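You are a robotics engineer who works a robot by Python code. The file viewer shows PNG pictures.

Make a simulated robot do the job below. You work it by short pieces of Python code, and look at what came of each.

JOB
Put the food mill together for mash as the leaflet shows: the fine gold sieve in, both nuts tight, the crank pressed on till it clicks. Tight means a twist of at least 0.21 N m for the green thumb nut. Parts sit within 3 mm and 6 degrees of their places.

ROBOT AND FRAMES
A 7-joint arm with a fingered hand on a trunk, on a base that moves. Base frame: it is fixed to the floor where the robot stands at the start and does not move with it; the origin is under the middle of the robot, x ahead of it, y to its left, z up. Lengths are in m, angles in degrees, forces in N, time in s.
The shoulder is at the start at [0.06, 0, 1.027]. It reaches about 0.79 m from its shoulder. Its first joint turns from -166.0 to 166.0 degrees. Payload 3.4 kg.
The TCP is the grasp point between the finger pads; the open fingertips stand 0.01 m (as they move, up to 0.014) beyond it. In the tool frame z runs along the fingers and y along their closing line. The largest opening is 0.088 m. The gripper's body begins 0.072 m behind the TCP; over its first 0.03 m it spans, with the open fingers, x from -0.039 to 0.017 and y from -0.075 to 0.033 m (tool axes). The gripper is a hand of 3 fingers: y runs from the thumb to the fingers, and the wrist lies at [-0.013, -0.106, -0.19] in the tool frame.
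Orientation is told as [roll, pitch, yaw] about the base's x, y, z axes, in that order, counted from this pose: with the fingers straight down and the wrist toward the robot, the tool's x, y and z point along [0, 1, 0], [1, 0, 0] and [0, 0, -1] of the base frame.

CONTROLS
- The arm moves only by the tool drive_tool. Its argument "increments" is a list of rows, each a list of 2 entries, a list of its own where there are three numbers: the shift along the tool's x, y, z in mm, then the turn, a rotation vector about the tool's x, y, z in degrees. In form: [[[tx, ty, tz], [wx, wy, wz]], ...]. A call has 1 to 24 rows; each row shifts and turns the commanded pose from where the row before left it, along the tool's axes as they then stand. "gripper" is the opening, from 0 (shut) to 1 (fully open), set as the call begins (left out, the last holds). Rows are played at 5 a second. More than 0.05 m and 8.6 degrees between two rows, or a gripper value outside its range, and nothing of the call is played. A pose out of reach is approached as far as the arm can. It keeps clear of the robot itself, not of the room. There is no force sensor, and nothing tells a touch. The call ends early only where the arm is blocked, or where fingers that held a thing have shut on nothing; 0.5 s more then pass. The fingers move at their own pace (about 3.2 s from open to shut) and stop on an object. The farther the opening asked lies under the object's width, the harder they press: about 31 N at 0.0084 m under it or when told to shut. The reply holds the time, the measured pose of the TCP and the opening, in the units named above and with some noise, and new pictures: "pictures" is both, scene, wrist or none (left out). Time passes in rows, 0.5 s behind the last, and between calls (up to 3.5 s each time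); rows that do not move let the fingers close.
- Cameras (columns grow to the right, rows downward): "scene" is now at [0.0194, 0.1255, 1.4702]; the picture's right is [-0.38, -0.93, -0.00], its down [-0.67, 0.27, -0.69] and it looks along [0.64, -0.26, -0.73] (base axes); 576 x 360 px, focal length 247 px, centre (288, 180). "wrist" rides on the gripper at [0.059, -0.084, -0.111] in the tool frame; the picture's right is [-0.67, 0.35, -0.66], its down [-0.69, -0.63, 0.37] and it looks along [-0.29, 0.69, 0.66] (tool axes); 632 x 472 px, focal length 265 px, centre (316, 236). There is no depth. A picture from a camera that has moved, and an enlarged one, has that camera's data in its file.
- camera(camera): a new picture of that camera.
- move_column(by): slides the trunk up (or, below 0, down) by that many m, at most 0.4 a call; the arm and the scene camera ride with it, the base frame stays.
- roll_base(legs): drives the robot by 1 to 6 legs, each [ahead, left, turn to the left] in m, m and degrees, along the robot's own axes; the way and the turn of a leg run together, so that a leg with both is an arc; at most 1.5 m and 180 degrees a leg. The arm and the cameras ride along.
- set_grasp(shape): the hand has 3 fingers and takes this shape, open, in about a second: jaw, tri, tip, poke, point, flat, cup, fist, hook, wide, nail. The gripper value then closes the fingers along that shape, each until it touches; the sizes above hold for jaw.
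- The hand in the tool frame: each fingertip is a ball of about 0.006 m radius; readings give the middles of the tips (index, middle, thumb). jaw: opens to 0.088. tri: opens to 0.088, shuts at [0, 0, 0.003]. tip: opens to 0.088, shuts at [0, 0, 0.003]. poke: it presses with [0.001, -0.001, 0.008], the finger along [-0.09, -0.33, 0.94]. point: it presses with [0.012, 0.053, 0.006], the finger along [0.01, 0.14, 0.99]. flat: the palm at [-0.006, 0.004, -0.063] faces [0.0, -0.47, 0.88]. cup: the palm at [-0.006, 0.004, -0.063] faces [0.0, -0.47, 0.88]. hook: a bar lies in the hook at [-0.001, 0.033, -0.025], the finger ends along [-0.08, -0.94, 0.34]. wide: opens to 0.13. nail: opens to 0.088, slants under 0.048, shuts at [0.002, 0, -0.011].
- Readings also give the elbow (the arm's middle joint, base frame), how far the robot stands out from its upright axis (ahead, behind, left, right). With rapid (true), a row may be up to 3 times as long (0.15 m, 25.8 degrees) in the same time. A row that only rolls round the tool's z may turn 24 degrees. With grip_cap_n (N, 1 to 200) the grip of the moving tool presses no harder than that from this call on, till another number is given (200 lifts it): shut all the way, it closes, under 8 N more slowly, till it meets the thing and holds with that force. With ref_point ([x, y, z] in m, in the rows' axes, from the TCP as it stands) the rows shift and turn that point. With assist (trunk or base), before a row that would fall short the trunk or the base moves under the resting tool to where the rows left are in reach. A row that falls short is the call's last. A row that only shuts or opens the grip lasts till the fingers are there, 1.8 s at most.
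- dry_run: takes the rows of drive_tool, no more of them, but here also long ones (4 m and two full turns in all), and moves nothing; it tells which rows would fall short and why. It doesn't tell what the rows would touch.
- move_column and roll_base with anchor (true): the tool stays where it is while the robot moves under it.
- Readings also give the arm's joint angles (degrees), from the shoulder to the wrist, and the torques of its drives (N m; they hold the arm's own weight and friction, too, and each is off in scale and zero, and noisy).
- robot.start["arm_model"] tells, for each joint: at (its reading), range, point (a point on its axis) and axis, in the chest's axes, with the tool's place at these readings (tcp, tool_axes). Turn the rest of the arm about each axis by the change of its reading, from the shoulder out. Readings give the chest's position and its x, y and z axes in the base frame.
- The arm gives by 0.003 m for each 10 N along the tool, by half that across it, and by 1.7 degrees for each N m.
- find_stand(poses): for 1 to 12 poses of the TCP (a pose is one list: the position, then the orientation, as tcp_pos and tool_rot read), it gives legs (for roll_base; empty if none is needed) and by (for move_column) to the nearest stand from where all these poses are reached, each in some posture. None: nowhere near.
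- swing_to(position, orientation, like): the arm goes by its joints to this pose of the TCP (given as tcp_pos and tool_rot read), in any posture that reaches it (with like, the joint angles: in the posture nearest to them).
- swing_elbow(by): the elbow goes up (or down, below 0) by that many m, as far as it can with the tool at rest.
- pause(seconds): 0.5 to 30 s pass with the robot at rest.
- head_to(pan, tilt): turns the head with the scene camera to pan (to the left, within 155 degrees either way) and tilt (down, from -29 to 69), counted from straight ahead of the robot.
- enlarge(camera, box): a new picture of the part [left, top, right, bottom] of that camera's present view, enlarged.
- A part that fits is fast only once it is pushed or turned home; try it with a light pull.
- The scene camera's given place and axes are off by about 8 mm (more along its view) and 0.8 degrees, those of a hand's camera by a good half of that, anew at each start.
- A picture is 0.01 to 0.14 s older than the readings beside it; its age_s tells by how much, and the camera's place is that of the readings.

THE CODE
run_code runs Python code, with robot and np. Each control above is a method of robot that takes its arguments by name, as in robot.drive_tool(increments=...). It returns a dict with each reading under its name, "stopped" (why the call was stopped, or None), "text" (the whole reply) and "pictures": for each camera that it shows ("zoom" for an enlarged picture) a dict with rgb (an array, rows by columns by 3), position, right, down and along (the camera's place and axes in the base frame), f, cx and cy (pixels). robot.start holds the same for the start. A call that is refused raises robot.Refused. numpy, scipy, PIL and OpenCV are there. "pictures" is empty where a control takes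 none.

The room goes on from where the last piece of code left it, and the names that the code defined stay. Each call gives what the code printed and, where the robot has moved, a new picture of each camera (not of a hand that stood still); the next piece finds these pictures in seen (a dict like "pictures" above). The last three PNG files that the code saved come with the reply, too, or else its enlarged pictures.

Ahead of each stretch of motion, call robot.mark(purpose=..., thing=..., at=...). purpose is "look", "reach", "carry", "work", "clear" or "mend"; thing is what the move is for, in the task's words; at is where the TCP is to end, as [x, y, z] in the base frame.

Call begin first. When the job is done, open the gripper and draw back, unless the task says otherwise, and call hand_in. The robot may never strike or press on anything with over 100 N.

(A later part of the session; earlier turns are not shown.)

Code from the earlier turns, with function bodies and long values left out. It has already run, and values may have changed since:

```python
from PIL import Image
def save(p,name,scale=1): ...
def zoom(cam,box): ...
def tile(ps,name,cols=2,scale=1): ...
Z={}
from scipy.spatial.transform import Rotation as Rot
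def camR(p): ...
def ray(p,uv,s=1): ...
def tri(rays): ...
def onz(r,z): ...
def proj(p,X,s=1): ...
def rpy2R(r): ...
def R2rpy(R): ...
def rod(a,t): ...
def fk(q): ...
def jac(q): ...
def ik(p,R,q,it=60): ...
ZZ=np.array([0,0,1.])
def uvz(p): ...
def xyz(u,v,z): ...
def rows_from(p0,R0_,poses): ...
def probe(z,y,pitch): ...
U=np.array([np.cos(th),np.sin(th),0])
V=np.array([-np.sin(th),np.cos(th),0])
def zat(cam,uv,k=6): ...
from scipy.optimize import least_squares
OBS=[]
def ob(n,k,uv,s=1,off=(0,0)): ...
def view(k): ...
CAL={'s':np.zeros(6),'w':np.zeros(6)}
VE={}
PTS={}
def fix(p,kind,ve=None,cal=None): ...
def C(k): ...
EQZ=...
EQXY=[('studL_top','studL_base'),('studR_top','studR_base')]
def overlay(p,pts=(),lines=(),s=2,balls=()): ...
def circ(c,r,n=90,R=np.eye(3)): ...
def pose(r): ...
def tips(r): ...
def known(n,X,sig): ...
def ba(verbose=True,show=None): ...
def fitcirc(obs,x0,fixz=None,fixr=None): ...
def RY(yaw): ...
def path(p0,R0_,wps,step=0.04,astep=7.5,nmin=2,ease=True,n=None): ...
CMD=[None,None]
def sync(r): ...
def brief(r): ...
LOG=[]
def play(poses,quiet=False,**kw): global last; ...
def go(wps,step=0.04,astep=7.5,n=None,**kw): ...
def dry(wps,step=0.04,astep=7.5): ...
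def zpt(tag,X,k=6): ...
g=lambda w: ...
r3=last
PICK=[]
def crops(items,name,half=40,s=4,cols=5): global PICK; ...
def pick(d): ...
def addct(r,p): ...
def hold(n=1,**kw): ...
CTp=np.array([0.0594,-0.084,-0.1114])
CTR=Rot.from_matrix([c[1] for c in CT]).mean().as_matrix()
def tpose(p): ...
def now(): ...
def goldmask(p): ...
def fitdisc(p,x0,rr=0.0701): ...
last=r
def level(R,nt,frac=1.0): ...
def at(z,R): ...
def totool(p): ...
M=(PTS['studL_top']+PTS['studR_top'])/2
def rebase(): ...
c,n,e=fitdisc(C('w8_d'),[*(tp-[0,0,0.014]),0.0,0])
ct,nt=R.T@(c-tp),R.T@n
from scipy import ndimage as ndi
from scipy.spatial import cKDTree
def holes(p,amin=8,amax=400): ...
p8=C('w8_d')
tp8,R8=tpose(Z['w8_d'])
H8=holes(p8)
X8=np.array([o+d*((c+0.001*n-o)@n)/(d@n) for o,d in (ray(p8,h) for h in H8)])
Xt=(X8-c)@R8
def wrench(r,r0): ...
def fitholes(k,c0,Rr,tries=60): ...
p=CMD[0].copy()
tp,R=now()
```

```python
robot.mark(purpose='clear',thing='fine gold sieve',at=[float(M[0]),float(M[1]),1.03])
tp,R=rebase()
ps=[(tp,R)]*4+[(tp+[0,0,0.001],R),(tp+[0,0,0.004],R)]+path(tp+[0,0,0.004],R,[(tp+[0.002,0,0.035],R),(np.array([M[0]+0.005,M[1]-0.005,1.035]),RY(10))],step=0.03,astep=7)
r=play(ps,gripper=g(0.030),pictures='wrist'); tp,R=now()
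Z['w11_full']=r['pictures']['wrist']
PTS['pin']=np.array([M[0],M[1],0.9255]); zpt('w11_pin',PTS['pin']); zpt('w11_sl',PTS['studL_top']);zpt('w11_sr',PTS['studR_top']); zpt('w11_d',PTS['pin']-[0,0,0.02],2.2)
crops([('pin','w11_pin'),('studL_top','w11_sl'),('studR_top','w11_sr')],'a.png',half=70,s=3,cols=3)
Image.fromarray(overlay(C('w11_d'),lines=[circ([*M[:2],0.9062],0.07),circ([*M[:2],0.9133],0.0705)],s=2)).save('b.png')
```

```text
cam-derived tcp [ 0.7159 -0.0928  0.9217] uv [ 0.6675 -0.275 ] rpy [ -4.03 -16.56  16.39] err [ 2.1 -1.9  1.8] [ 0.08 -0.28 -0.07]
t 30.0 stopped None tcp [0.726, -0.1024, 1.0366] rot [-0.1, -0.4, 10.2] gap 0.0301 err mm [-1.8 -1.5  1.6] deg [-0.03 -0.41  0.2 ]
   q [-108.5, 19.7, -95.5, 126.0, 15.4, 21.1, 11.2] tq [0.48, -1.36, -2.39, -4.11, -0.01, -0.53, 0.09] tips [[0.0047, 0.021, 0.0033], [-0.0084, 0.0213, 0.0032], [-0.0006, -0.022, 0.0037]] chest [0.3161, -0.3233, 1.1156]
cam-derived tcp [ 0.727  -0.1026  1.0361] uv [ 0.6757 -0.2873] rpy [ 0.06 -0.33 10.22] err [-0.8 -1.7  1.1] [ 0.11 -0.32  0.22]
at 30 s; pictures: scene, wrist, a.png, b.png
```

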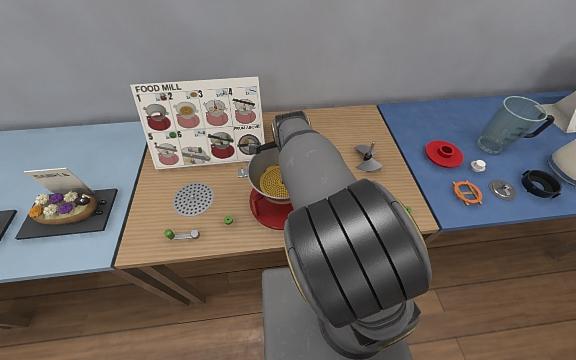

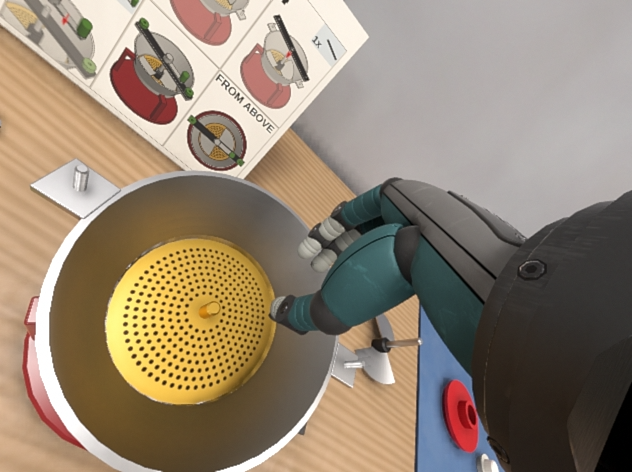

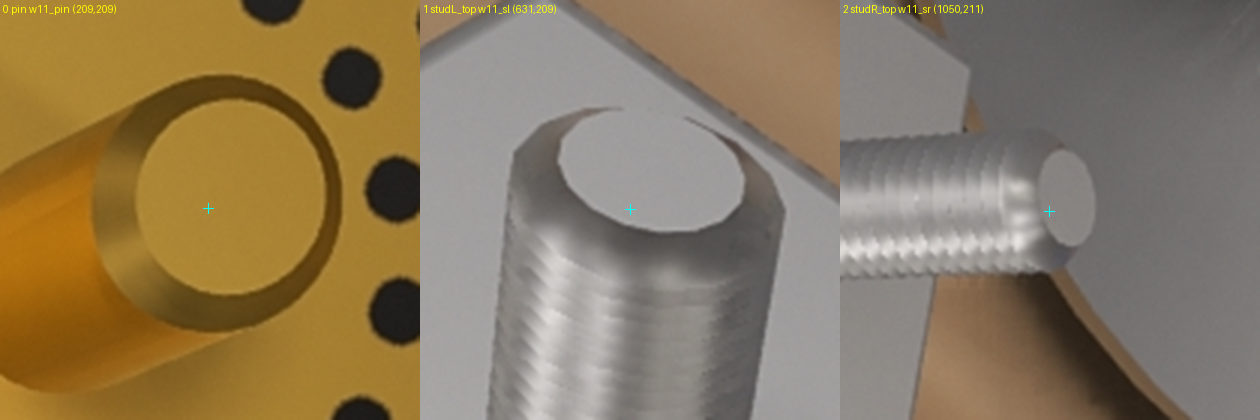

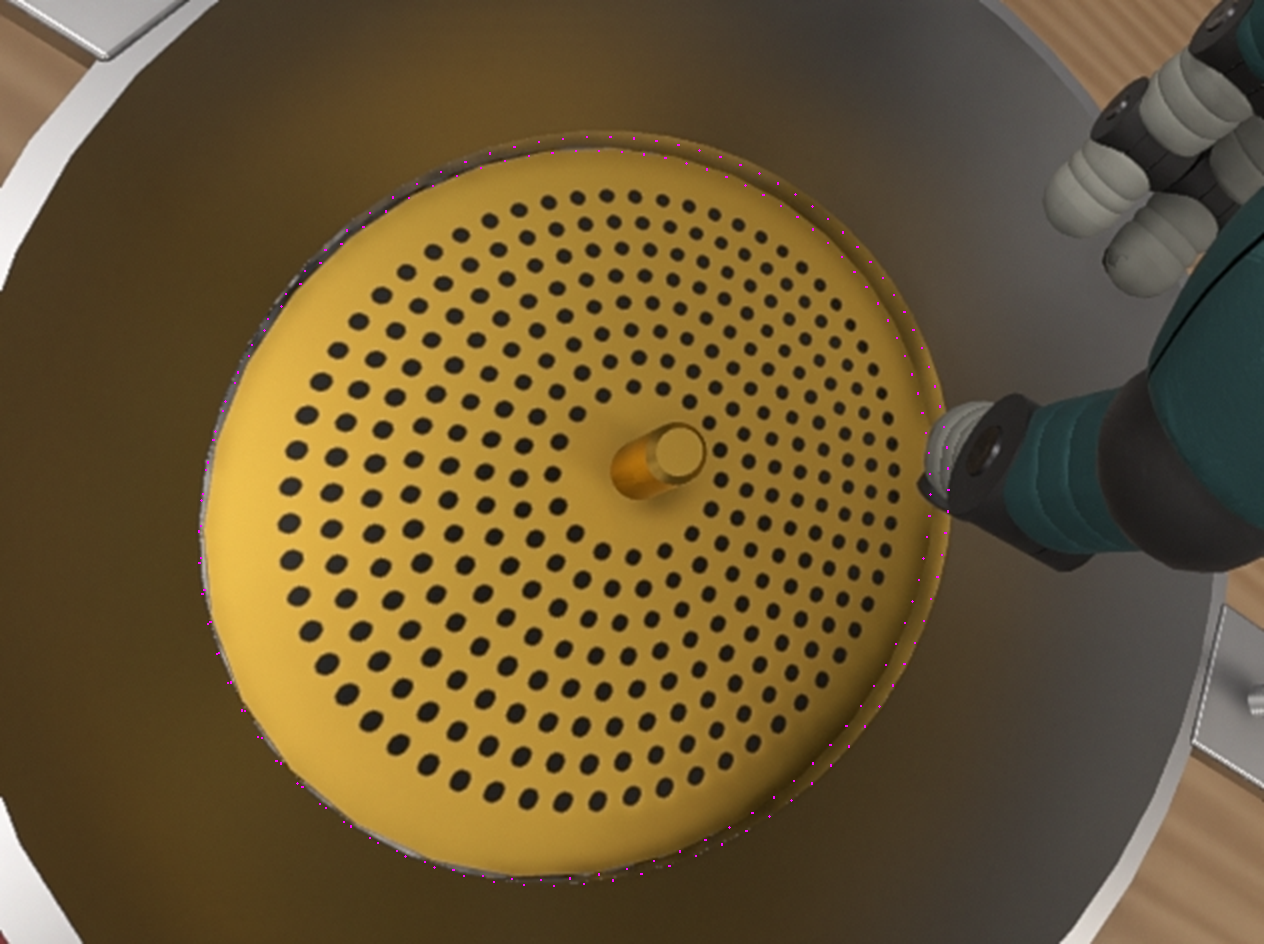

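```python
P11=[(PICK[i],uv) for i,uv in {0:(231,197),1:(652,169),2:(1067,197)}.items()]
Rp=RY(-25); G=PTS['pad_top']-[0,0,0.013]-Rp@np.array([-0.0015,0,0])
robot.mark(purpose='reach',thing='paddle',at=G.tolist())
tp,R=rebase()
wp=[(xyz(0.77,-0.47,1.03),RY(-12)),(G+[0,0,0.04],Rp)]
if dry(wp+[(G,Rp)]):
    go(wp); tp,R=now()
    zpt('w12_top',PTS['pad_top']); zpt('w12_pad',PTS['pad_top']-[0,0,0.07],2.5)
    zpt('s12_mill',M-[0,0,0.03]);zpt('s12_left',(PTS['hub']+PTS['nut1'])/2+0.03*V)
    crops([('pad_top','w12_top'),('pin','s12_mill'),('studL_top','s12_mill'),('studR_top','s12_mill'),('nut1','s12_left'),('hub','s12_left')]+[(n,'w12_pad') for n in('pad_a','pad_b','pad_c','pad_d')],'a.png',half=55,s=3)
    Image.fromarray(overlay(C('w12_pad'),s=2,lines=[circ(PTS['pad_top']-[0,0,0.0015],0.006,30),circ(PTS['pad_top']-[0,0,0.099],0.0125,40),circ(PTS['pad_top']-[0,0,0.069],0.006,30)])).save('b.png')
    save(Z['s12_mill'],'c.png',1.5)
```

```text
cam-derived tcp [ 0.727  -0.1026  1.0361] uv [ 0.6757 -0.2873] rpy [ 0.06 -0.33 10.22] err [-0.8 -1.7  1.1] [ 0.11 -0.32  0.22]
14 every row is in reach
t 33.8 stopped None tcp [0.9619, -0.3905, 0.9227] rot [-0.1, 0.3, -25.1] gap 0.0301 err mm [-1.6  0.8 -3.3] deg [ 0.04  0.31 -0.1 ]
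   q [-5.7, 55.7, -41.0, 77.4, 40.2, 24.2, -2.8] tq [-0.27, -12.36, -4.15, -3.51, -0.04, -0.36, 0.1] tips [[0.0047, 0.021, 0.0033], [-0.0084, 0.0213, 0.0032], [-0.0006, -0.022, 0.0037]] chest [0.3162, -0.3255, 1.1158]
cam-derived tcp [ 0.9613 -0.3912  0.9229] uv [ 0.8273 -0.6267] rpy [ -0.23   0.27 -25.1 ] err [-2.2  0.1 -3.1] [-0.09  0.34 -0.1 ]
at 34 s; pictures: scene, wrist, a.png, b.png, c.png
```

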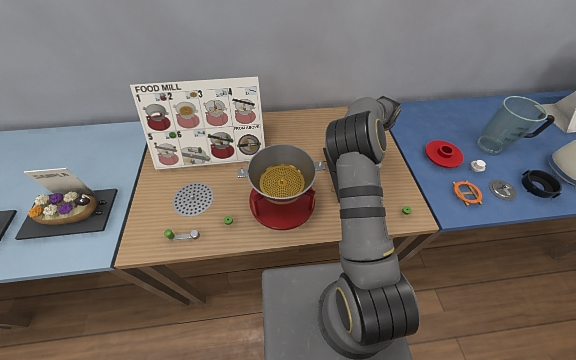

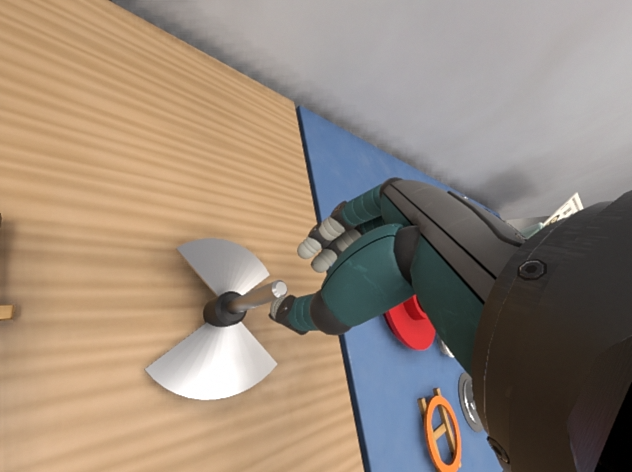

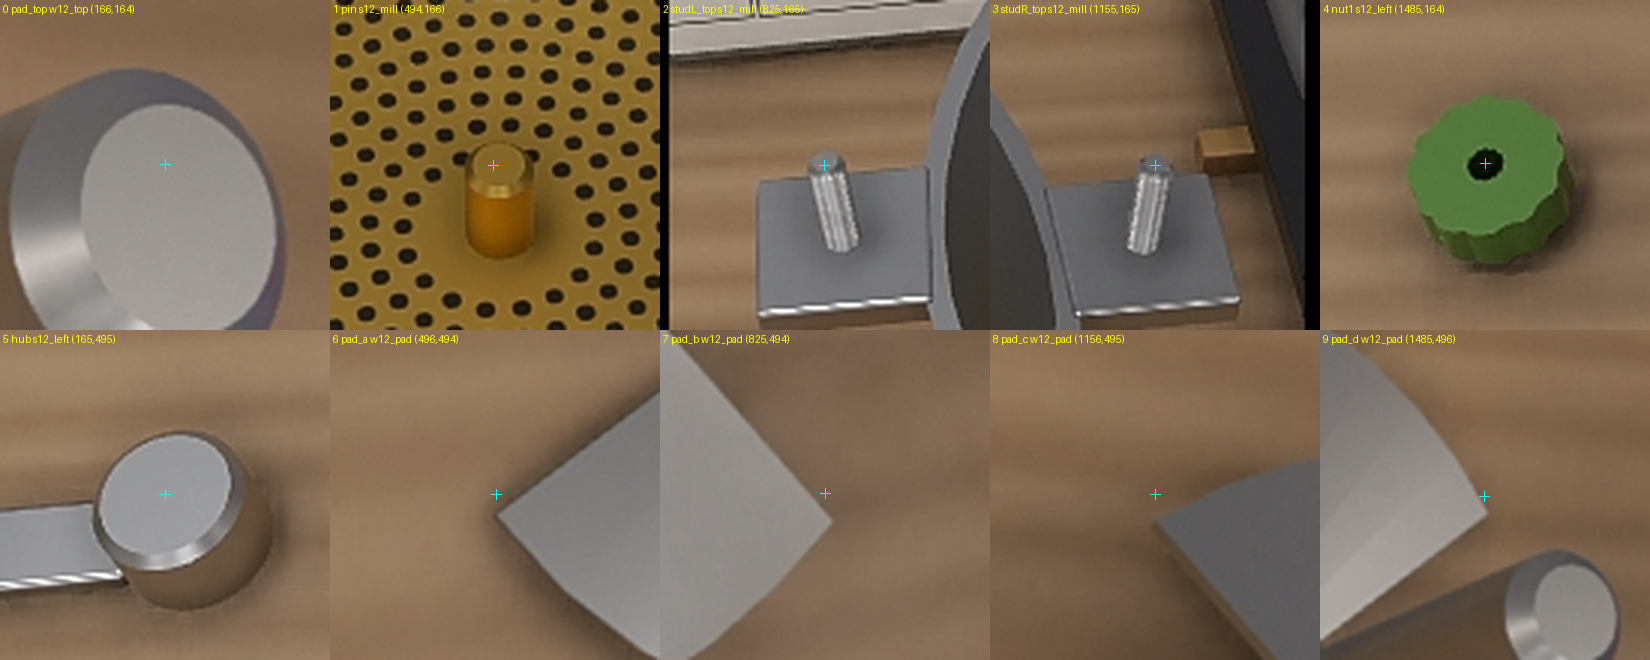

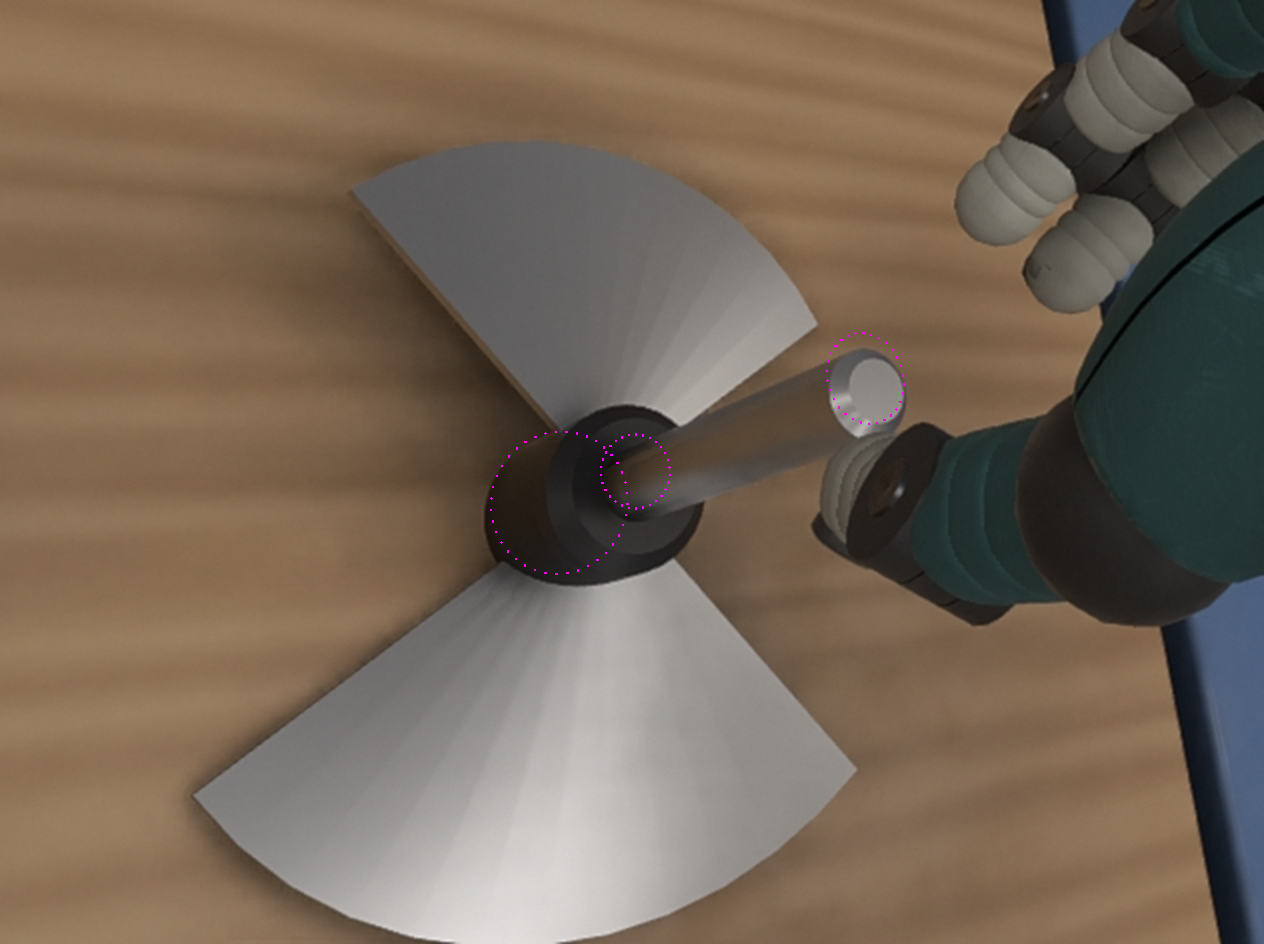

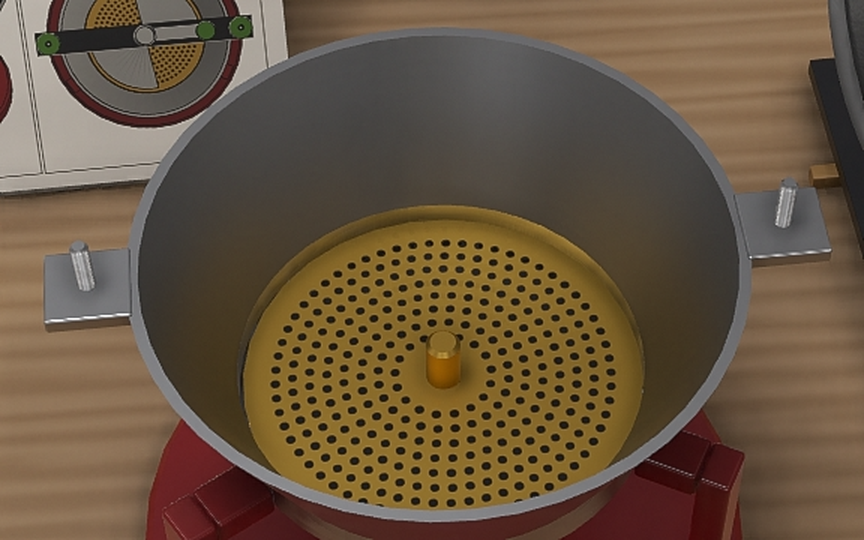

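```python
pick({0:(178,220),1:(499,164),2:(827,163),3:(1157,164),4:(1485,164),5:(165,495),6:(497,516),7:(833,521),8:(1156,521),9:(1488,514)})
for (n,k,s,off),uv in P11: ob(n,k,uv,s,off)
import inspect
VS={'s':np.r_[[.0004]*3,[np.radians(.04)]*3],'w':np.r_[[.0009]*3,[np.radians(.12)]*3]}
TK={}  # fingertip points known in the tool frame: name -> (wrist view key, tool xyz)
for n,t in zip(('ti1','tm1','tt1'),robot.start['fingertips']): TK[n]=('w1_f',np.array(t))
for n,t in zip(('ti3','tm3'),r3['fingertips']): TK[n]=('w3_gold',np.array(t))
from scipy.sparse import lil_matrix
def ba(verbose=True,show=None):
    names=sorted({o[0] for o in OBS})
    names=[n for n in names if n in TK or len({view(o[1]) for o in OBS if o[0]==n})>1]
    obs=[o for o in OBS if o[0] in names]; views=sorted({view(o[1]) for o in obs})
    X0=[PTS[n] if n in PTS else tri([ray(C(o[1]),o[2]) for o in obs if o[0]==n])[0] for n in names]
    x0=np.r_[CAL['s'],CAL['w'],np.ravel([VE.get(v,np.zeros(6)) for v in views]),np.ravel(X0)]
    Rm=np.array([camR(Z[o[1]]) for o in obs]);Pm=np.array([Z[o[1]]['position'] for o in obs])
    nu=np.array([[(o[2][0]-Z[o[1]]['cx'])/Z[o[1]]['f'],(o[2][1]-Z[o[1]]['cy'])/Z[o[1]]['f']] for o in obs])
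    ki=np.array([0 if o[1][0]=='s' else 1 for o in obs]);vi=np.array([views.index(view(o[1])) for o in obs]);ni=np.array([names.index(o[0]) for o in obs])
    vs=np.array([VS[v[0]] for v in views])
    tk=[(names.index(n),views.index(view(k)),np.array(Z[k]['position']),camR(Z[k]),CTR.T@(t-CTp)) for n,(k,t) in TK.items()]
    def un(x): return x[:12].reshape(2,6),x[12:12+6*len(views)].reshape(-1,6),x[12+6*len(views):].reshape(-1,3)
    def rep(x):
        cal,ve,X=un(x); c=cal[ki]+ve[vi]
        d=np.einsum('nji,nj->ni',Rm,X[ni]-Pm)-c[:,:3]
        d=Rot.from_rotvec(c[:,3:]).inv().apply(d)
        return (d[:,:2]/d[:,2:]-nu),d[:,2]
    def res(x):
        cal,ve,X=un(x); e,dep=rep(x)
        sig=np.hypot(0.0005,0.0001/dep)[:,None]
        r=[(e/sig).ravel(),cal[0]/np.r_[[.008,.008,.012],[np.radians(.8)]*3],cal[1]/np.r_[[.0045,.0045,.007],[np.radians(.45)]*3],(ve/vs).ravel()]
        r.append([(X[names.index(a)][2]-X[names.index(b)][2])/0.0001 for a,b in EQZ if a in names and b in names])
        for a,b in EQXY:
            if a in names and b in names: r.append((X[names.index(a)][:2]-X[names.index(b)][:2])/0.0002)
        for i,v,P_,R_,t in tk: r.append((X[i]-(P_+R_@(ve[v,:3]+t+np.cross(ve[v,3:],t))))/0.0007)
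        return np.concatenate(r)
    s=least_squares(res,x0,x_scale=1e-3,loss='soft_l1',f_scale=2,max_nfev=25)
    cal,ve,X=un(s.x); CAL['s'],CAL['w']=cal[0].copy(),cal[1].copy()
    sd=np.sqrt(np.diag(np.linalg.inv(s.jac.T@s.jac))); sc,_,sX=un(sd)
    for v,e in zip(views,ve): VE[v]=e.copy()
    for n,x,e in zip(names,X,sX):
        PTS[n]=x.copy()
        if verbose and (show is None or any(n.startswith(a) for a in show)): print(f'{n:11s}',x,'uv',uvz(x)[:2],'sd',np.round(e*1000,1))
    for i in (0,1): print('cal',np.round(cal[i,:3]*1000,1),np.round(np.degrees(cal[i,3:]),2),'sd',np.round(sc[i,:3]*1000,1),np.round(np.degrees(sc[i,3:]),2))
    e,dep=rep(s.x); mm=np.linalg.norm(e,axis=1)*dep*1000
    print('cost',round(s.cost,1),'rms mm',np.sqrt((mm**2).mean()).round(2),'worst',[(obs[i][0],obs[i][1],float(mm[i].round(1))) for i in np.argsort(-mm)[:4]])
    print('ve',{v:(np.round(e[:3]*1000,1).tolist(),np.round(np.degrees(e[3:]),2).tolist()) for v,e in zip(views,ve) if np.abs(e[:3]).max()>0.0007 or np.abs(e[3:]).max()>0.0015})
def tposeC(k): return tpose(fix(Z[k],'w',None,VE.get(view(k),np.zeros(6))))
ba(show=['stud','pad','pin','bar'])
print(tposeC('w12_top')[0],tpose(Z['w12_top'])[0],last['tcp_pos'])
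print(tposeC('w11_pin')[0],tpose(Z['w11_pin'])[0])
print([ (k,Z[k]['position']) for k in('s7_sl','s8_mill','s12_mill')])
```

```text
bar_far     [ 0.9723 -0.2327  0.8163] uv [ 0.8789 -0.4764] sd [0.9 0.7 1. ]
bar_mid     [ 0.8635 -0.2661  0.8163] uv [ 0.7652 -0.4805] sd [0.8 0.6 1. ]
bar_near    [ 0.7546 -0.2996  0.8163] uv [ 0.6514 -0.4847] sd [0.8 0.7 1. ]
pad_a       [ 0.9131 -0.3475  0.8029] uv [ 0.7921 -0.572 ] sd [0.9 0.7 1.1]
pad_b       [ 0.9238 -0.446   0.8216] uv [ 0.7769 -0.6699] sd [1.  0.8 1.1]
pad_c       [ 0.9997 -0.3383  0.8216] uv [ 0.8781 -0.5855] sd [1.  0.7 1.1]
pad_d       [ 1.0102 -0.4367  0.803 ] uv [ 0.8627 -0.6833] sd [1.1 0.9 1.1]
pad_top     [ 0.9616 -0.3922  0.8993] uv [ 0.8274 -0.6277] sd [1.  0.7 1. ]
pin         [ 0.7225 -0.0959  0.9263] uv [ 0.6731 -0.2796] sd [1.  0.6 1.6]
studL_base  [0.6906 0.014  0.9762] uv [ 0.6707 -0.1652] sd [0.7 0.6 0.8]
studL_top   [0.6906 0.0141 0.9952] uv [ 0.6707 -0.1652] sd [0.7 0.6 0.8]
studR_base  [ 0.7544 -0.2048  0.9762] uv [ 0.6757 -0.3931] sd [0.7 0.6 0.8]
studR_top   [ 0.7545 -0.2048  0.9952] uv [ 0.6757 -0.3931] sd [0.7 0.6 0.8]
cal [ 4.7 13.1 -7.7] [ 0.8   0.13 -0.48] sd [1.2 1.  1.2] [0.06 0.07 0.07]
cal [ 5.1  3.3 -6.3] [-0.36 -0.33 -0.22] sd [0.5 0.5 0.9] [0.09 0.1  0.09]
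cost 40.5 rms mm 0.31 worst [('pad_d', 's_right', 1.3), ('pad_b', 's_right', 0.9), ('studL_top', 'w_mill', 0.9), ('studR_base', 's_mill', 0.8)]
ve {'w12': ([-0.4, -0.8, 0.1], [0.07, -0.05, 0.04]), 'w2': ([0.2, 0.4, -0.9], [-0.02, 0.01, -0.01])}
[ 0.9622 -0.3905  0.9229] [ 0.9613 -0.3912  0.9229] [0.9619, -0.3905, 0.9227]
[ 0.7266 -0.1029  1.0353] [ 0.727  -0.1026  1.0361]
[('s7_sl', array([ 0.2938, -0.1749,  1.5466])), ('s8_mill', array([ 0.2942, -0.1745,  1.5465])), ('s12_mill', array([ 0.2952, -0.1751,  1.5466]))]
at 34 s; pictures: none, as the robot has not moved
```

```python
tp,R=tposeC('w12_top'); CMD[0],CMD[1]=tp.copy(),R.copy()
G=PTS['pad_top']-[0,0,0.013]-Rp@np.array([-0.0013,0.0007,0]); print(G-tp)
play([(G+[0,0,0.027],Rp),(G+[0,0,0.013],Rp),(G+[0,0,0.004],Rp),(G,Rp)]); now()
r=hold(1,gripper=0,grip_cap_n=6)
zpt('w13_top',PTS['pad_top']-[0,0,0.012],5); zpt('w13_pad',PTS['pad_top']-[0,0,0.07],2.5)
tile([overlay(C('w13_top'),s=1.3,lines=[circ(PTS['pad_top']-[0,0,0.0015],0.006,30)]),overlay(C('w13_pad'),s=1.3,pts=[PTS[n] for n in('pad_a','pad_b','pad_c','pad_d')])],'a.png')
```

```text
[-0.0006 -0.0002 -0.0365]
t 35.0 stopped None tcp [0.9616, -0.3915, 0.887] rot [-0.1, 0.3, -25.1] gap 0.0301 err mm [ 0.1 -0.8  0.7] deg [ 0.04  0.31 -0.1 ]
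   q [-3.6, 59.1, -37.5, 77.3, 41.5, 19.8, -3.9] tq [-0.2, -12.1, -3.59, -3.47, 0.09, -0.51, 0.06] tips [[0.0047, 0.021, 0.0033], [-0.0084, 0.0213, 0.0032], [-0.0006, -0.022, 0.0037]] chest [0.3162, -0.3255, 1.1158]
cam-derived tcp [ 0.9605 -0.3914  0.8866] uv [ 0.8265 -0.6267] rpy [ -0.15   0.15 -25.15] err [-1.  -0.7  0.3] [-0.07  0.2  -0.15]
t 36.8 stopped None tcp [0.9616, -0.3912, 0.8868] rot [-0.1, 0.3, -25.1] gap 0.0054 err mm [ 0.1 -0.5  0.5] deg [ 0.04  0.31 -0.1 ]
   q [-3.7, 59.1, -37.5, 77.3, 41.5, 19.8, -3.9] tq [0.2, -12.39, -3.91, -3.83, 0.06, -0.51, 0.06] tips [[0.0049, 0.0102, 0.0027], [-0.0086, 0.0076, 0.0027], [0.0002, -0.0083, 0.0019]] chest [0.3163, -0.3255, 1.1158]
at 37 s; pictures: scene, wrist, a.png
```

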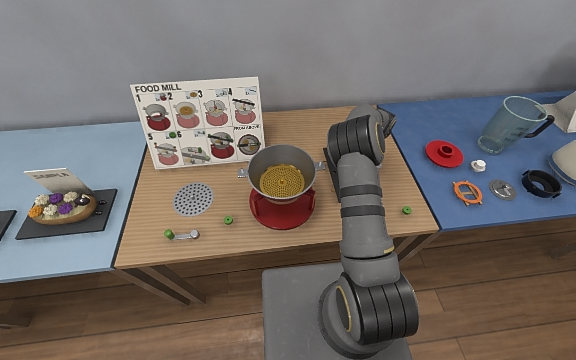

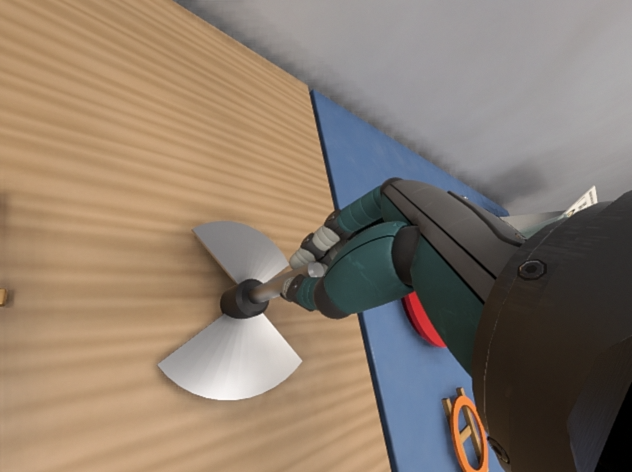

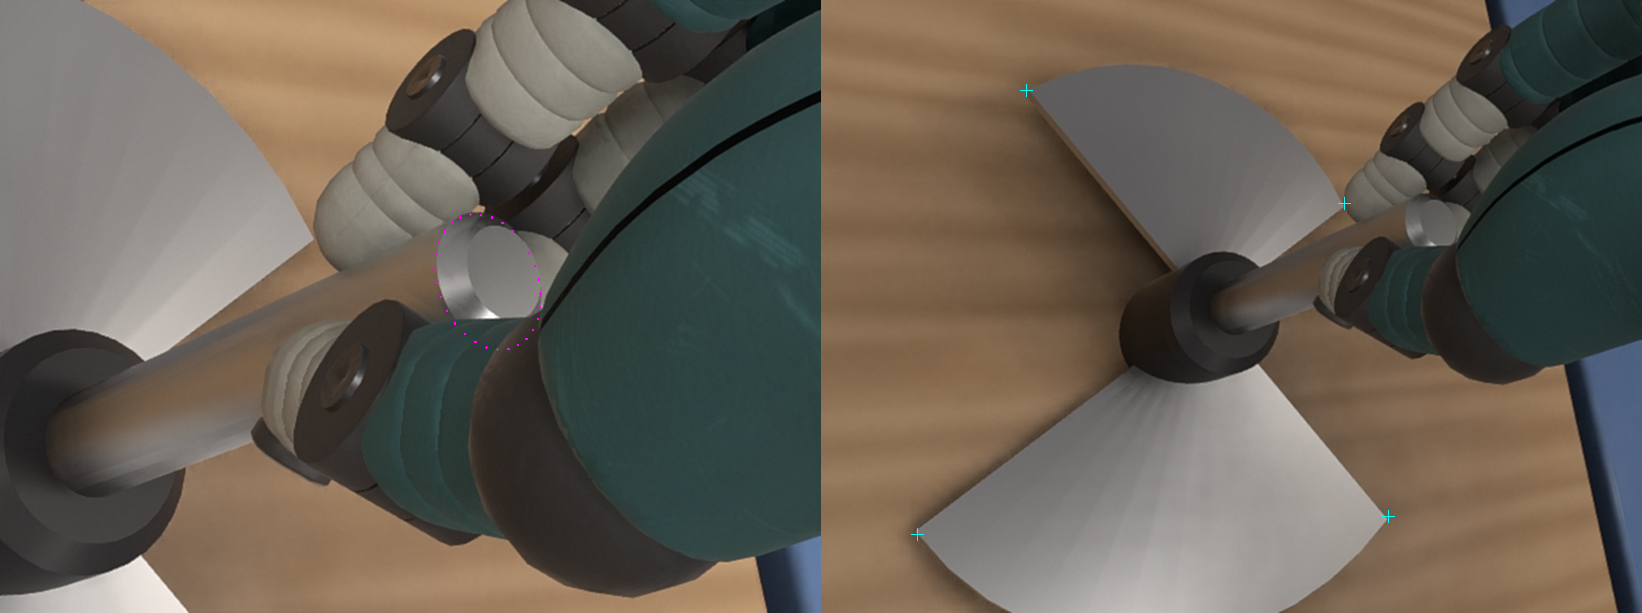

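```python
ob('pad_top','w13_top',(504,273),1.3)
for n,uv in dict(pad_a=(917,532),pad_b=(1387,517),pad_c=(1029,91)).items(): ob(n,'w13_pad',uv,1.3,(821,0))
ob('pad_d','w13_top',(314,240),1.3)
def hubc(p):
    a=np.asarray(p['rgb']).astype(float)[255:345,195:285]; m=ndi.binary_opening(a.max(2)<85,iterations=2); lab,k=ndi.label(m)
    if k==0: return np.array([0,0]),0
    i=np.argmax(ndi.sum(m,lab,range(1,k+1)))+1; return np.array(ndi.center_of_mass(lab==i))[::-1]+[195,255],(lab==i).sum()
h0=hubc(Z['w13_full'])
M=(PTS['studL_top']+PTS['studR_top'])/2
Rq=RY(-56); PIN=PTS['pin'].copy()
robot.mark(purpose='carry',thing='paddle',at=[float(PIN[0]),float(PIN[1]),0.992])
p=CMD[0].copy()
wp=[(p+[0,0,0.11]-0.008*U+0.012*V,RY(-27)),(xyz(0.765,-0.49,1.105),RY(-38)),(np.array([PIN[0]+0.005,PIN[1]-0.015,1.105]),RY(-54)),(np.array([PIN[0],PIN[1],1.045]),Rq)]
if dry(wp+[(np.array([PIN[0],PIN[1],0.99]),Rq)]):
    r=play([(p+[0,0,dz],Rp) for dz in(0.003,0.009,0.018,0.028)],pictures='wrist'); h1=hubc(r['pictures']['wrist']); print(h0,h1)
    if np.linalg.norm(h1[0]-h0[0])<7:
        go(wp,step=0.03,astep=6)
    now(); Z['w14_full']=robot.camera(camera='wrist')['pictures']['wrist']; print(hubc(Z['w14_full']))
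    Z['w14_pad']=zoom('wrist',[120,205,387,405]); save(Z['w14_pad'],'a.png',2)
```

```text
18 every row is in reach
t 38.1 stopped None tcp [0.9609, -0.3896, 0.9188] rot [0.0, 0.3, -25.1] gap 0.0041 err mm [-0.6  1.1  4.5] deg [ 0.13  0.27 -0.1 ]
   q [-6.1, 56.5, -41.6, 77.8, 42.6, 23.8, -4.4] tq [-0.01, -12.92, -4.53, -4.31, 0.0, -0.51, 0.11] tips [[0.0049, 0.0094, 0.0028], [-0.0083, 0.0068, 0.0033], [0.0003, -0.0085, 0.0031]] chest [0.3163, -0.3255, 1.116]
(array([238.7055, 296.2462]), np.int64(1572)) (array([241.9831, 300.9414]), np.int64(1246))
t 43.5 stopped None tcp [0.7237, -0.0958, 1.048] rot [0.1, -0.2, -55.8] gap 0.0041 err mm [1.2 0.1 3. ] deg [-0.11 -0.19  0.2 ]
   q [-90.2, 59.3, -89.5, 99.5, 24.6, 69.7, 71.2] tq [0.43, -8.28, -6.37, -2.68, -0.55, -0.29, 0.05] tips [[0.0049, 0.0094, 0.0028], [-0.0083, 0.0068, 0.0033], [0.0003, -0.0085, 0.0031]] chest [0.3166, -0.3238, 1.1155]
cam-derived tcp [ 0.7226 -0.0963  1.048 ] uv [ 0.6731 -0.2801] rpy [ -0.06  -0.24 -55.86] err [ 0.1 -0.4  3. ] [-0.24 -0.08  0.14]
(array([243.5901, 301.7384]), np.int64(1288))
at 43 s; pictures: scene, wrist, a.png
```

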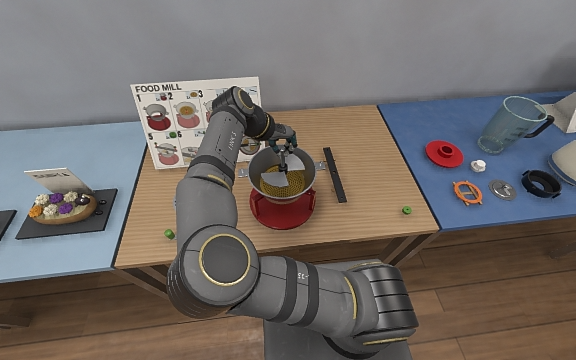

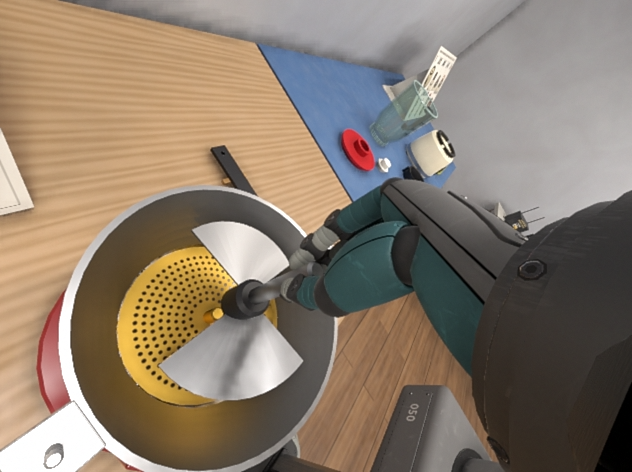

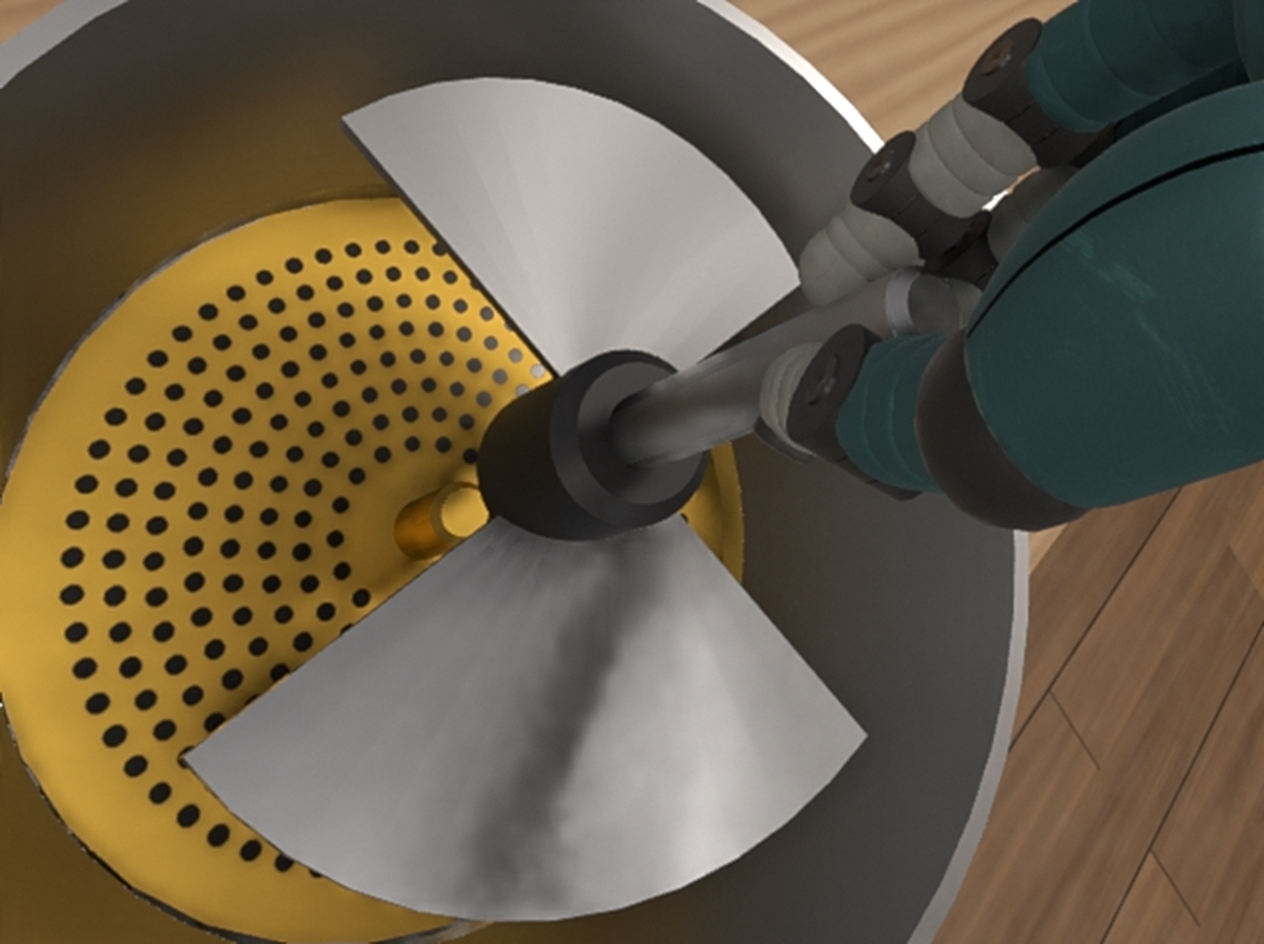

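```python
ba(show=['pad'])
PN=['pad_a','pad_b','pad_c','pad_d','pad_top']
axis_xy=(PTS['pad_top'][:2]*2+sum(PTS[n][:2] for n in PN[:4]))/6; print(axis_xy,sum(PTS[n][:2] for n in PN[:4])/4)
PB=np.r_[axis_xy,0.8003]; PADM={n:PTS[n]-PB for n in PN}
t13,R13=tposeC('w13_pad'); tp,R=tpose(Z['w14_full'])
for n in PN: PTS['h_'+n]=tp+R@R13.T@(PTS[n]-t13)
zpt('w14_pin',PTS['pin']);zpt('w14_sl',PTS['studL_top']);zpt('w14_top',PTS['h_pad_top']);zpt('w14_bar',PTS['bar_far']);zpt('s14_mill',M-[0,0,0.01]);zpt('s14_bar',PTS['bar_mid'],5)
crops([('pin','w14_pin'),('studL_top','w14_sl'),('bar_far','w14_bar'),('h_pad_top','w14_top')],'a.png',half=70,s=3,cols=4); PA=PICK
crops([('pin','s14_mill'),('studL_top','s14_mill'),('studR_top','s14_mill'),('bar_far','s14_bar'),('bar_near','s14_bar')]+[('h_'+n,'s14_mill') for n in PN]+[('h_'+n,'w14_pad') for n in PN[:4]],'b.png'); PBk=PICK
save(Z['s14_mill'],'c.png',2)
```

```text
pad_a       [ 0.9134 -0.3475  0.8028] uv [ 0.7923 -0.5721] sd [0.8 0.6 1. ]
pad_b       [ 0.924  -0.4461  0.8213] uv [ 0.777 -0.67 ] sd [0.9 0.8 1. ]
pad_c       [ 1.     -0.3385  0.8213] uv [ 0.8783 -0.5858] sd [0.9 0.6 1. ]
pad_d       [ 1.01   -0.4368  0.8028] uv [ 0.8626 -0.6833] sd [1.  0.8 1. ]
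pad_top     [ 0.9618 -0.3923  0.8994] uv [ 0.8275 -0.6278] sd [0.8 0.7 0.9]
cal [ 4.8 13.1 -7.8] [ 0.8   0.12 -0.48] sd [1.1 1.  1.2] [0.06 0.07 0.07]
cal [ 5.1  3.5 -6.3] [-0.32 -0.33 -0.23] sd [0.5 0.4 0.8] [0.09 0.09 0.09]
cost 49.0 rms mm 0.31 worst [('pad_d', 's_right', 1.5), ('studL_top', 'w_mill', 0.9), ('studR_base', 's_mill', 0.8), ('pad_b', 's_right', 0.7)]
ve {'w12': ([-0.2, -1.1, 0.5], [-0.04, -0.09, 0.1]), 'w13': ([-0.3, 0.7, -0.5], [0.28, 0.04, -0.12]), 'w2': ([0.3, 0.3, -0.9], [-0.05, 0.01, -0.01])}
[ 0.9618 -0.3922] [ 0.9618 -0.3922]
at 43 s; pictures: a.png, b.png, c.png
```

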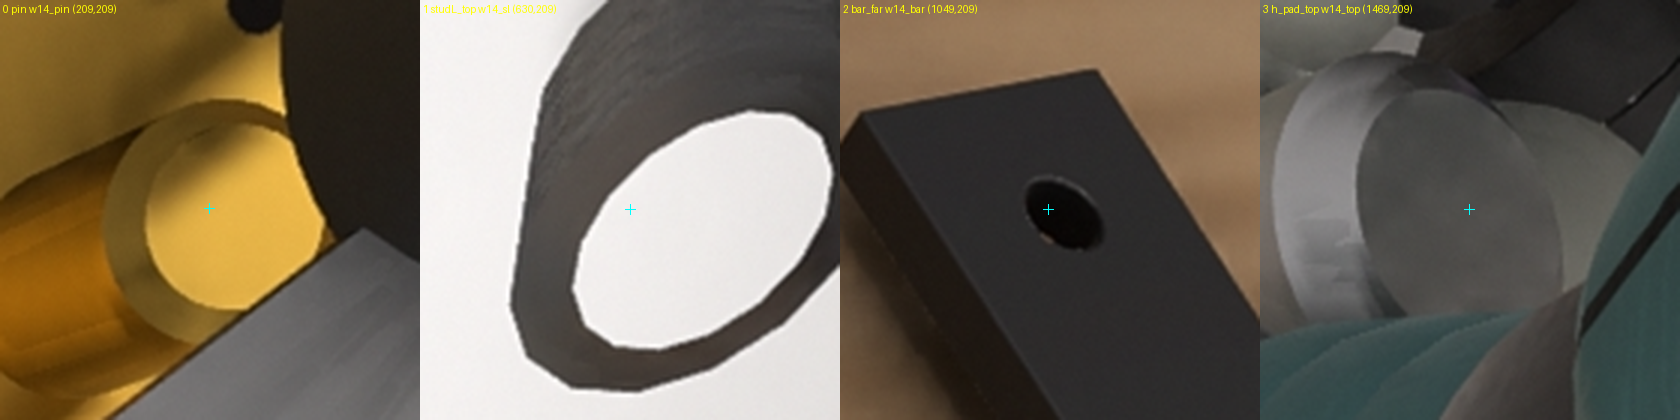

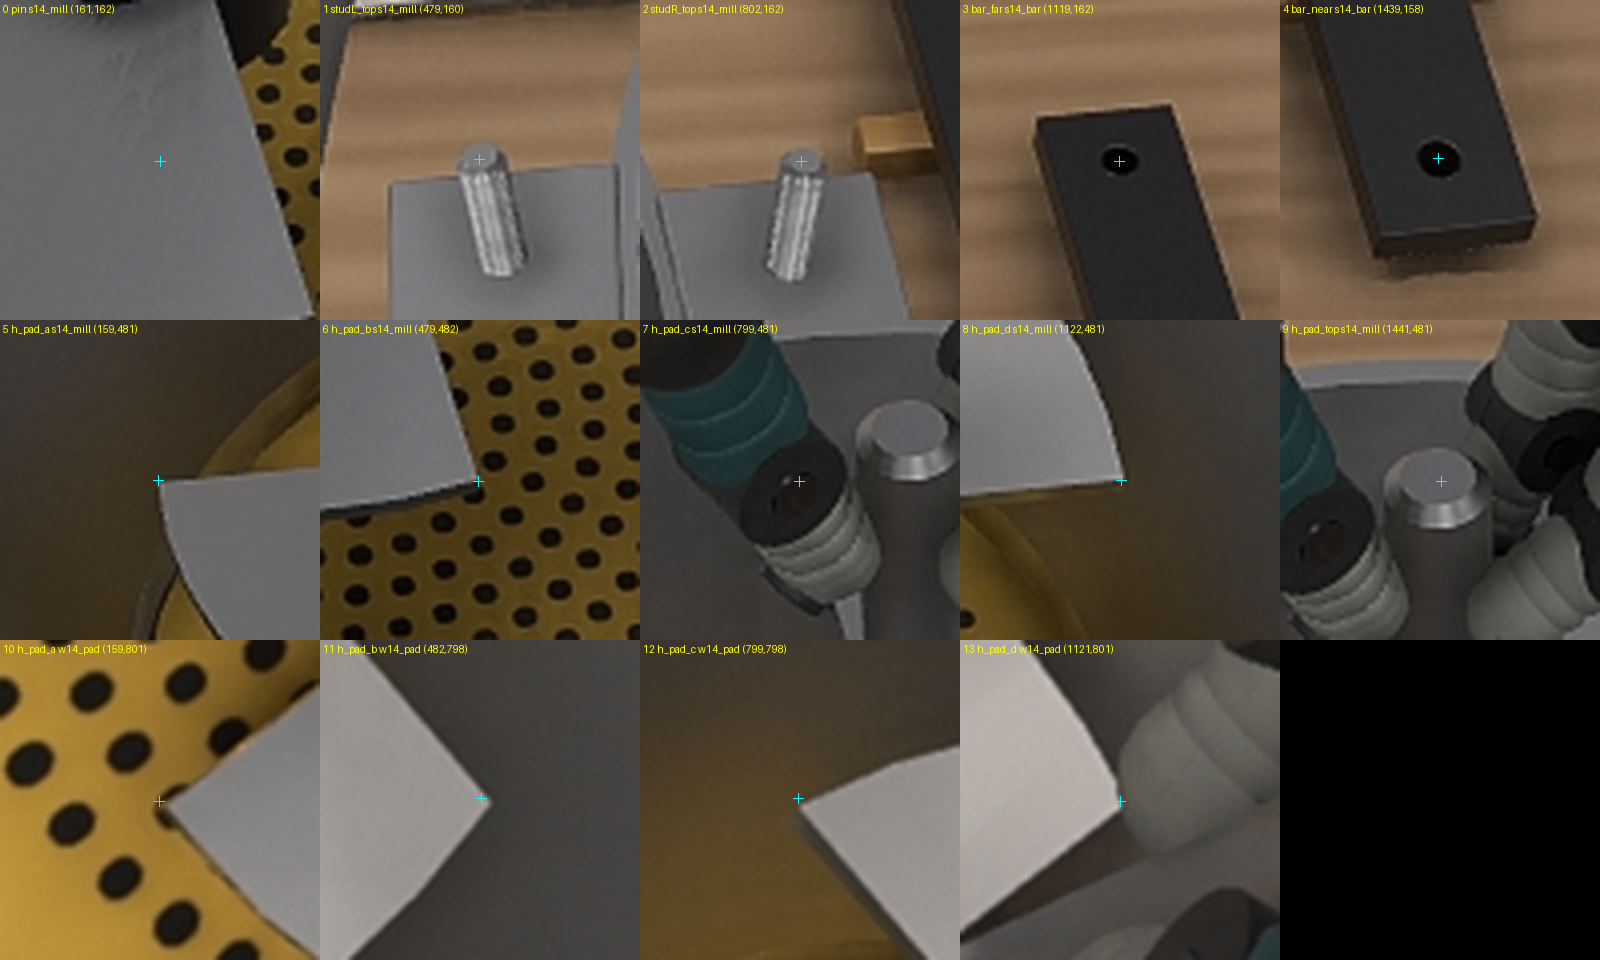

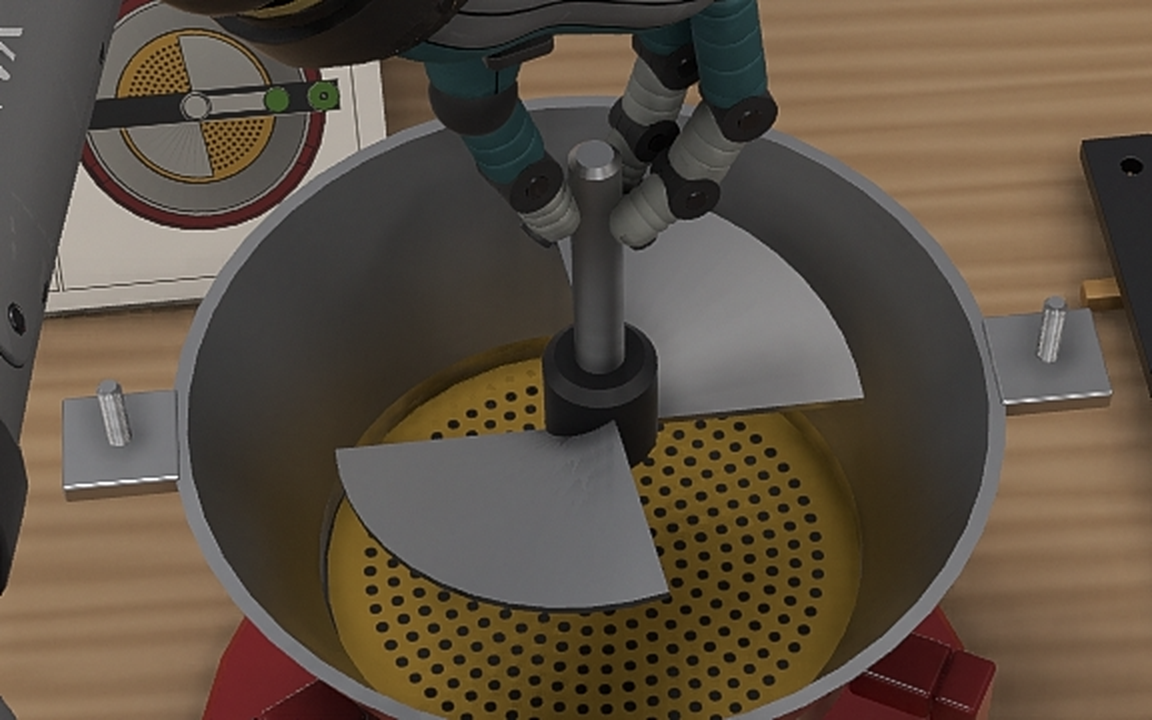

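```python
PICK=PA; pick({0:(236,216),1:(704,230),2:(1065,213),3:(1459,223)})
PICK=PBk; pick({1:(480,157),2:(802,159),3:(1120,160),4:(1439,159),5:(160,484),6:(476,479),8:(1123,477),9:(1437,476),10:(165,804),11:(492,802),12:(799,808),13:(1125,804)})
ba(show=['h_','pin','stud'])
def rigid(model,prefix):
    A=np.array([model[n] for n in model]);B=np.array([PTS[prefix+n] for n in model])
    Rr,e=Rot.align_vectors(B-B.mean(0),A-A.mean(0)); return B.mean(0)-Rr.apply(A.mean(0)),Rr,e
def posefit(model,prefix,t0,R0_):
    obs=[(model[o[0][len(prefix):]],ray(C(o[1]),o[2])) for o in OBS if o[0].startswith(prefix) and o[0][len(prefix):] in model]
    def res(x):
        Rr=Rot.from_rotvec(x[3:])*R0_
        return np.concatenate([np.cross(d,x[:3]+Rr.apply(m)-o) for m,(o,d) in obs])
    s=least_squares(res,np.r_[t0,0,0,0],x_scale=1e-3); return s.x[:3],Rot.from_rotvec(s.x[3:])*R0_,np.abs(s.fun).max()
t,Rr,e=rigid(PADM,'h_'); t,Rr,e=posefit(PADM,'h_',t,Rr); print(t,Rr.as_euler('xyz',degrees=True),Rr.apply(ZZ),e)
print('hub - pin',(t-PTS['pin'])*1000); print(tposeC('w14_pin')[0],last['tcp_pos'])
M=(PTS['studL_top']+PTS['studR_top'])/2; print(M)
```

```text
h_pad_a     [ 0.7051 -0.0349  0.9622] uv [ 0.672  -0.2162] sd [0.6 0.6 0.9]
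h_pad_b     [ 0.6631 -0.1248  0.9828] uv [ 0.6082 -0.2922] sd [0.6 0.6 0.8]
h_pad_d     [ 0.7421 -0.1613  0.964 ] uv [ 0.6751 -0.3479] sd [0.6 0.6 0.9]
h_pad_top   [ 0.7235 -0.0973  1.0603] uv [ 0.6737 -0.2813] sd [0.6 0.6 0.8]
pin         [ 0.7224 -0.096   0.9262] uv [ 0.6729 -0.2796] sd [0.6 0.5 0.9]
studL_base  [0.6902 0.0141 0.9764] uv [ 0.6704 -0.1651] sd [0.6 0.6 0.7]
studL_top   [0.6902 0.0141 0.9954] uv [ 0.6704 -0.165 ] sd [0.6 0.6 0.7]
studR_base  [ 0.7542 -0.2048  0.9764] uv [ 0.6755 -0.393 ] sd [0.6 0.5 0.7]
studR_top   [ 0.7542 -0.2048  0.9955] uv [ 0.6755 -0.393 ] sd [0.6 0.5 0.7]
cal [ 4.5 13.3 -8.1] [ 0.8   0.14 -0.5 ] sd [1.1 0.9 1.1] [0.06 0.07 0.07]
cal [ 5.1  3.3 -6.7] [-0.35 -0.33 -0.25] sd [0.4 0.4 0.8] [0.08 0.08 0.08]
cost 51.4 rms mm 0.3 worst [('pad_d', 's_right', 1.5), ('studL_top', 'w_mill', 0.9), ('studR_base', 's_mill', 0.8), ('pad_a', 's1_pad', 0.7)]
ve {'w11': ([-0.5, 0.8, 0.2], [-0.0, -0.01, -0.02]), 'w12': ([-0.1, -1.0, 0.6], [-0.04, -0.08, 0.1]), 'w13': ([-0.2, 0.8, -0.5], [0.27, 0.06, -0.13]), 'w2': ([0.2, 0.3, -0.9], [-0.03, 0.01, -0.0])}
[ 0.7235 -0.0983  0.9611] [ -0.5598  -0.2157 -30.906 ] [0.0018 0.0103 0.9999] 0.00027349479718397074
hub - pin [ 1.1148 -2.3013 34.9224]
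[ 0.7233 -0.0957  1.0478] [0.7237, -0.0958, 1.048]
[ 0.7222 -0.0953  0.9954]
at 43 s; pictures: none, as the robot has not moved
```

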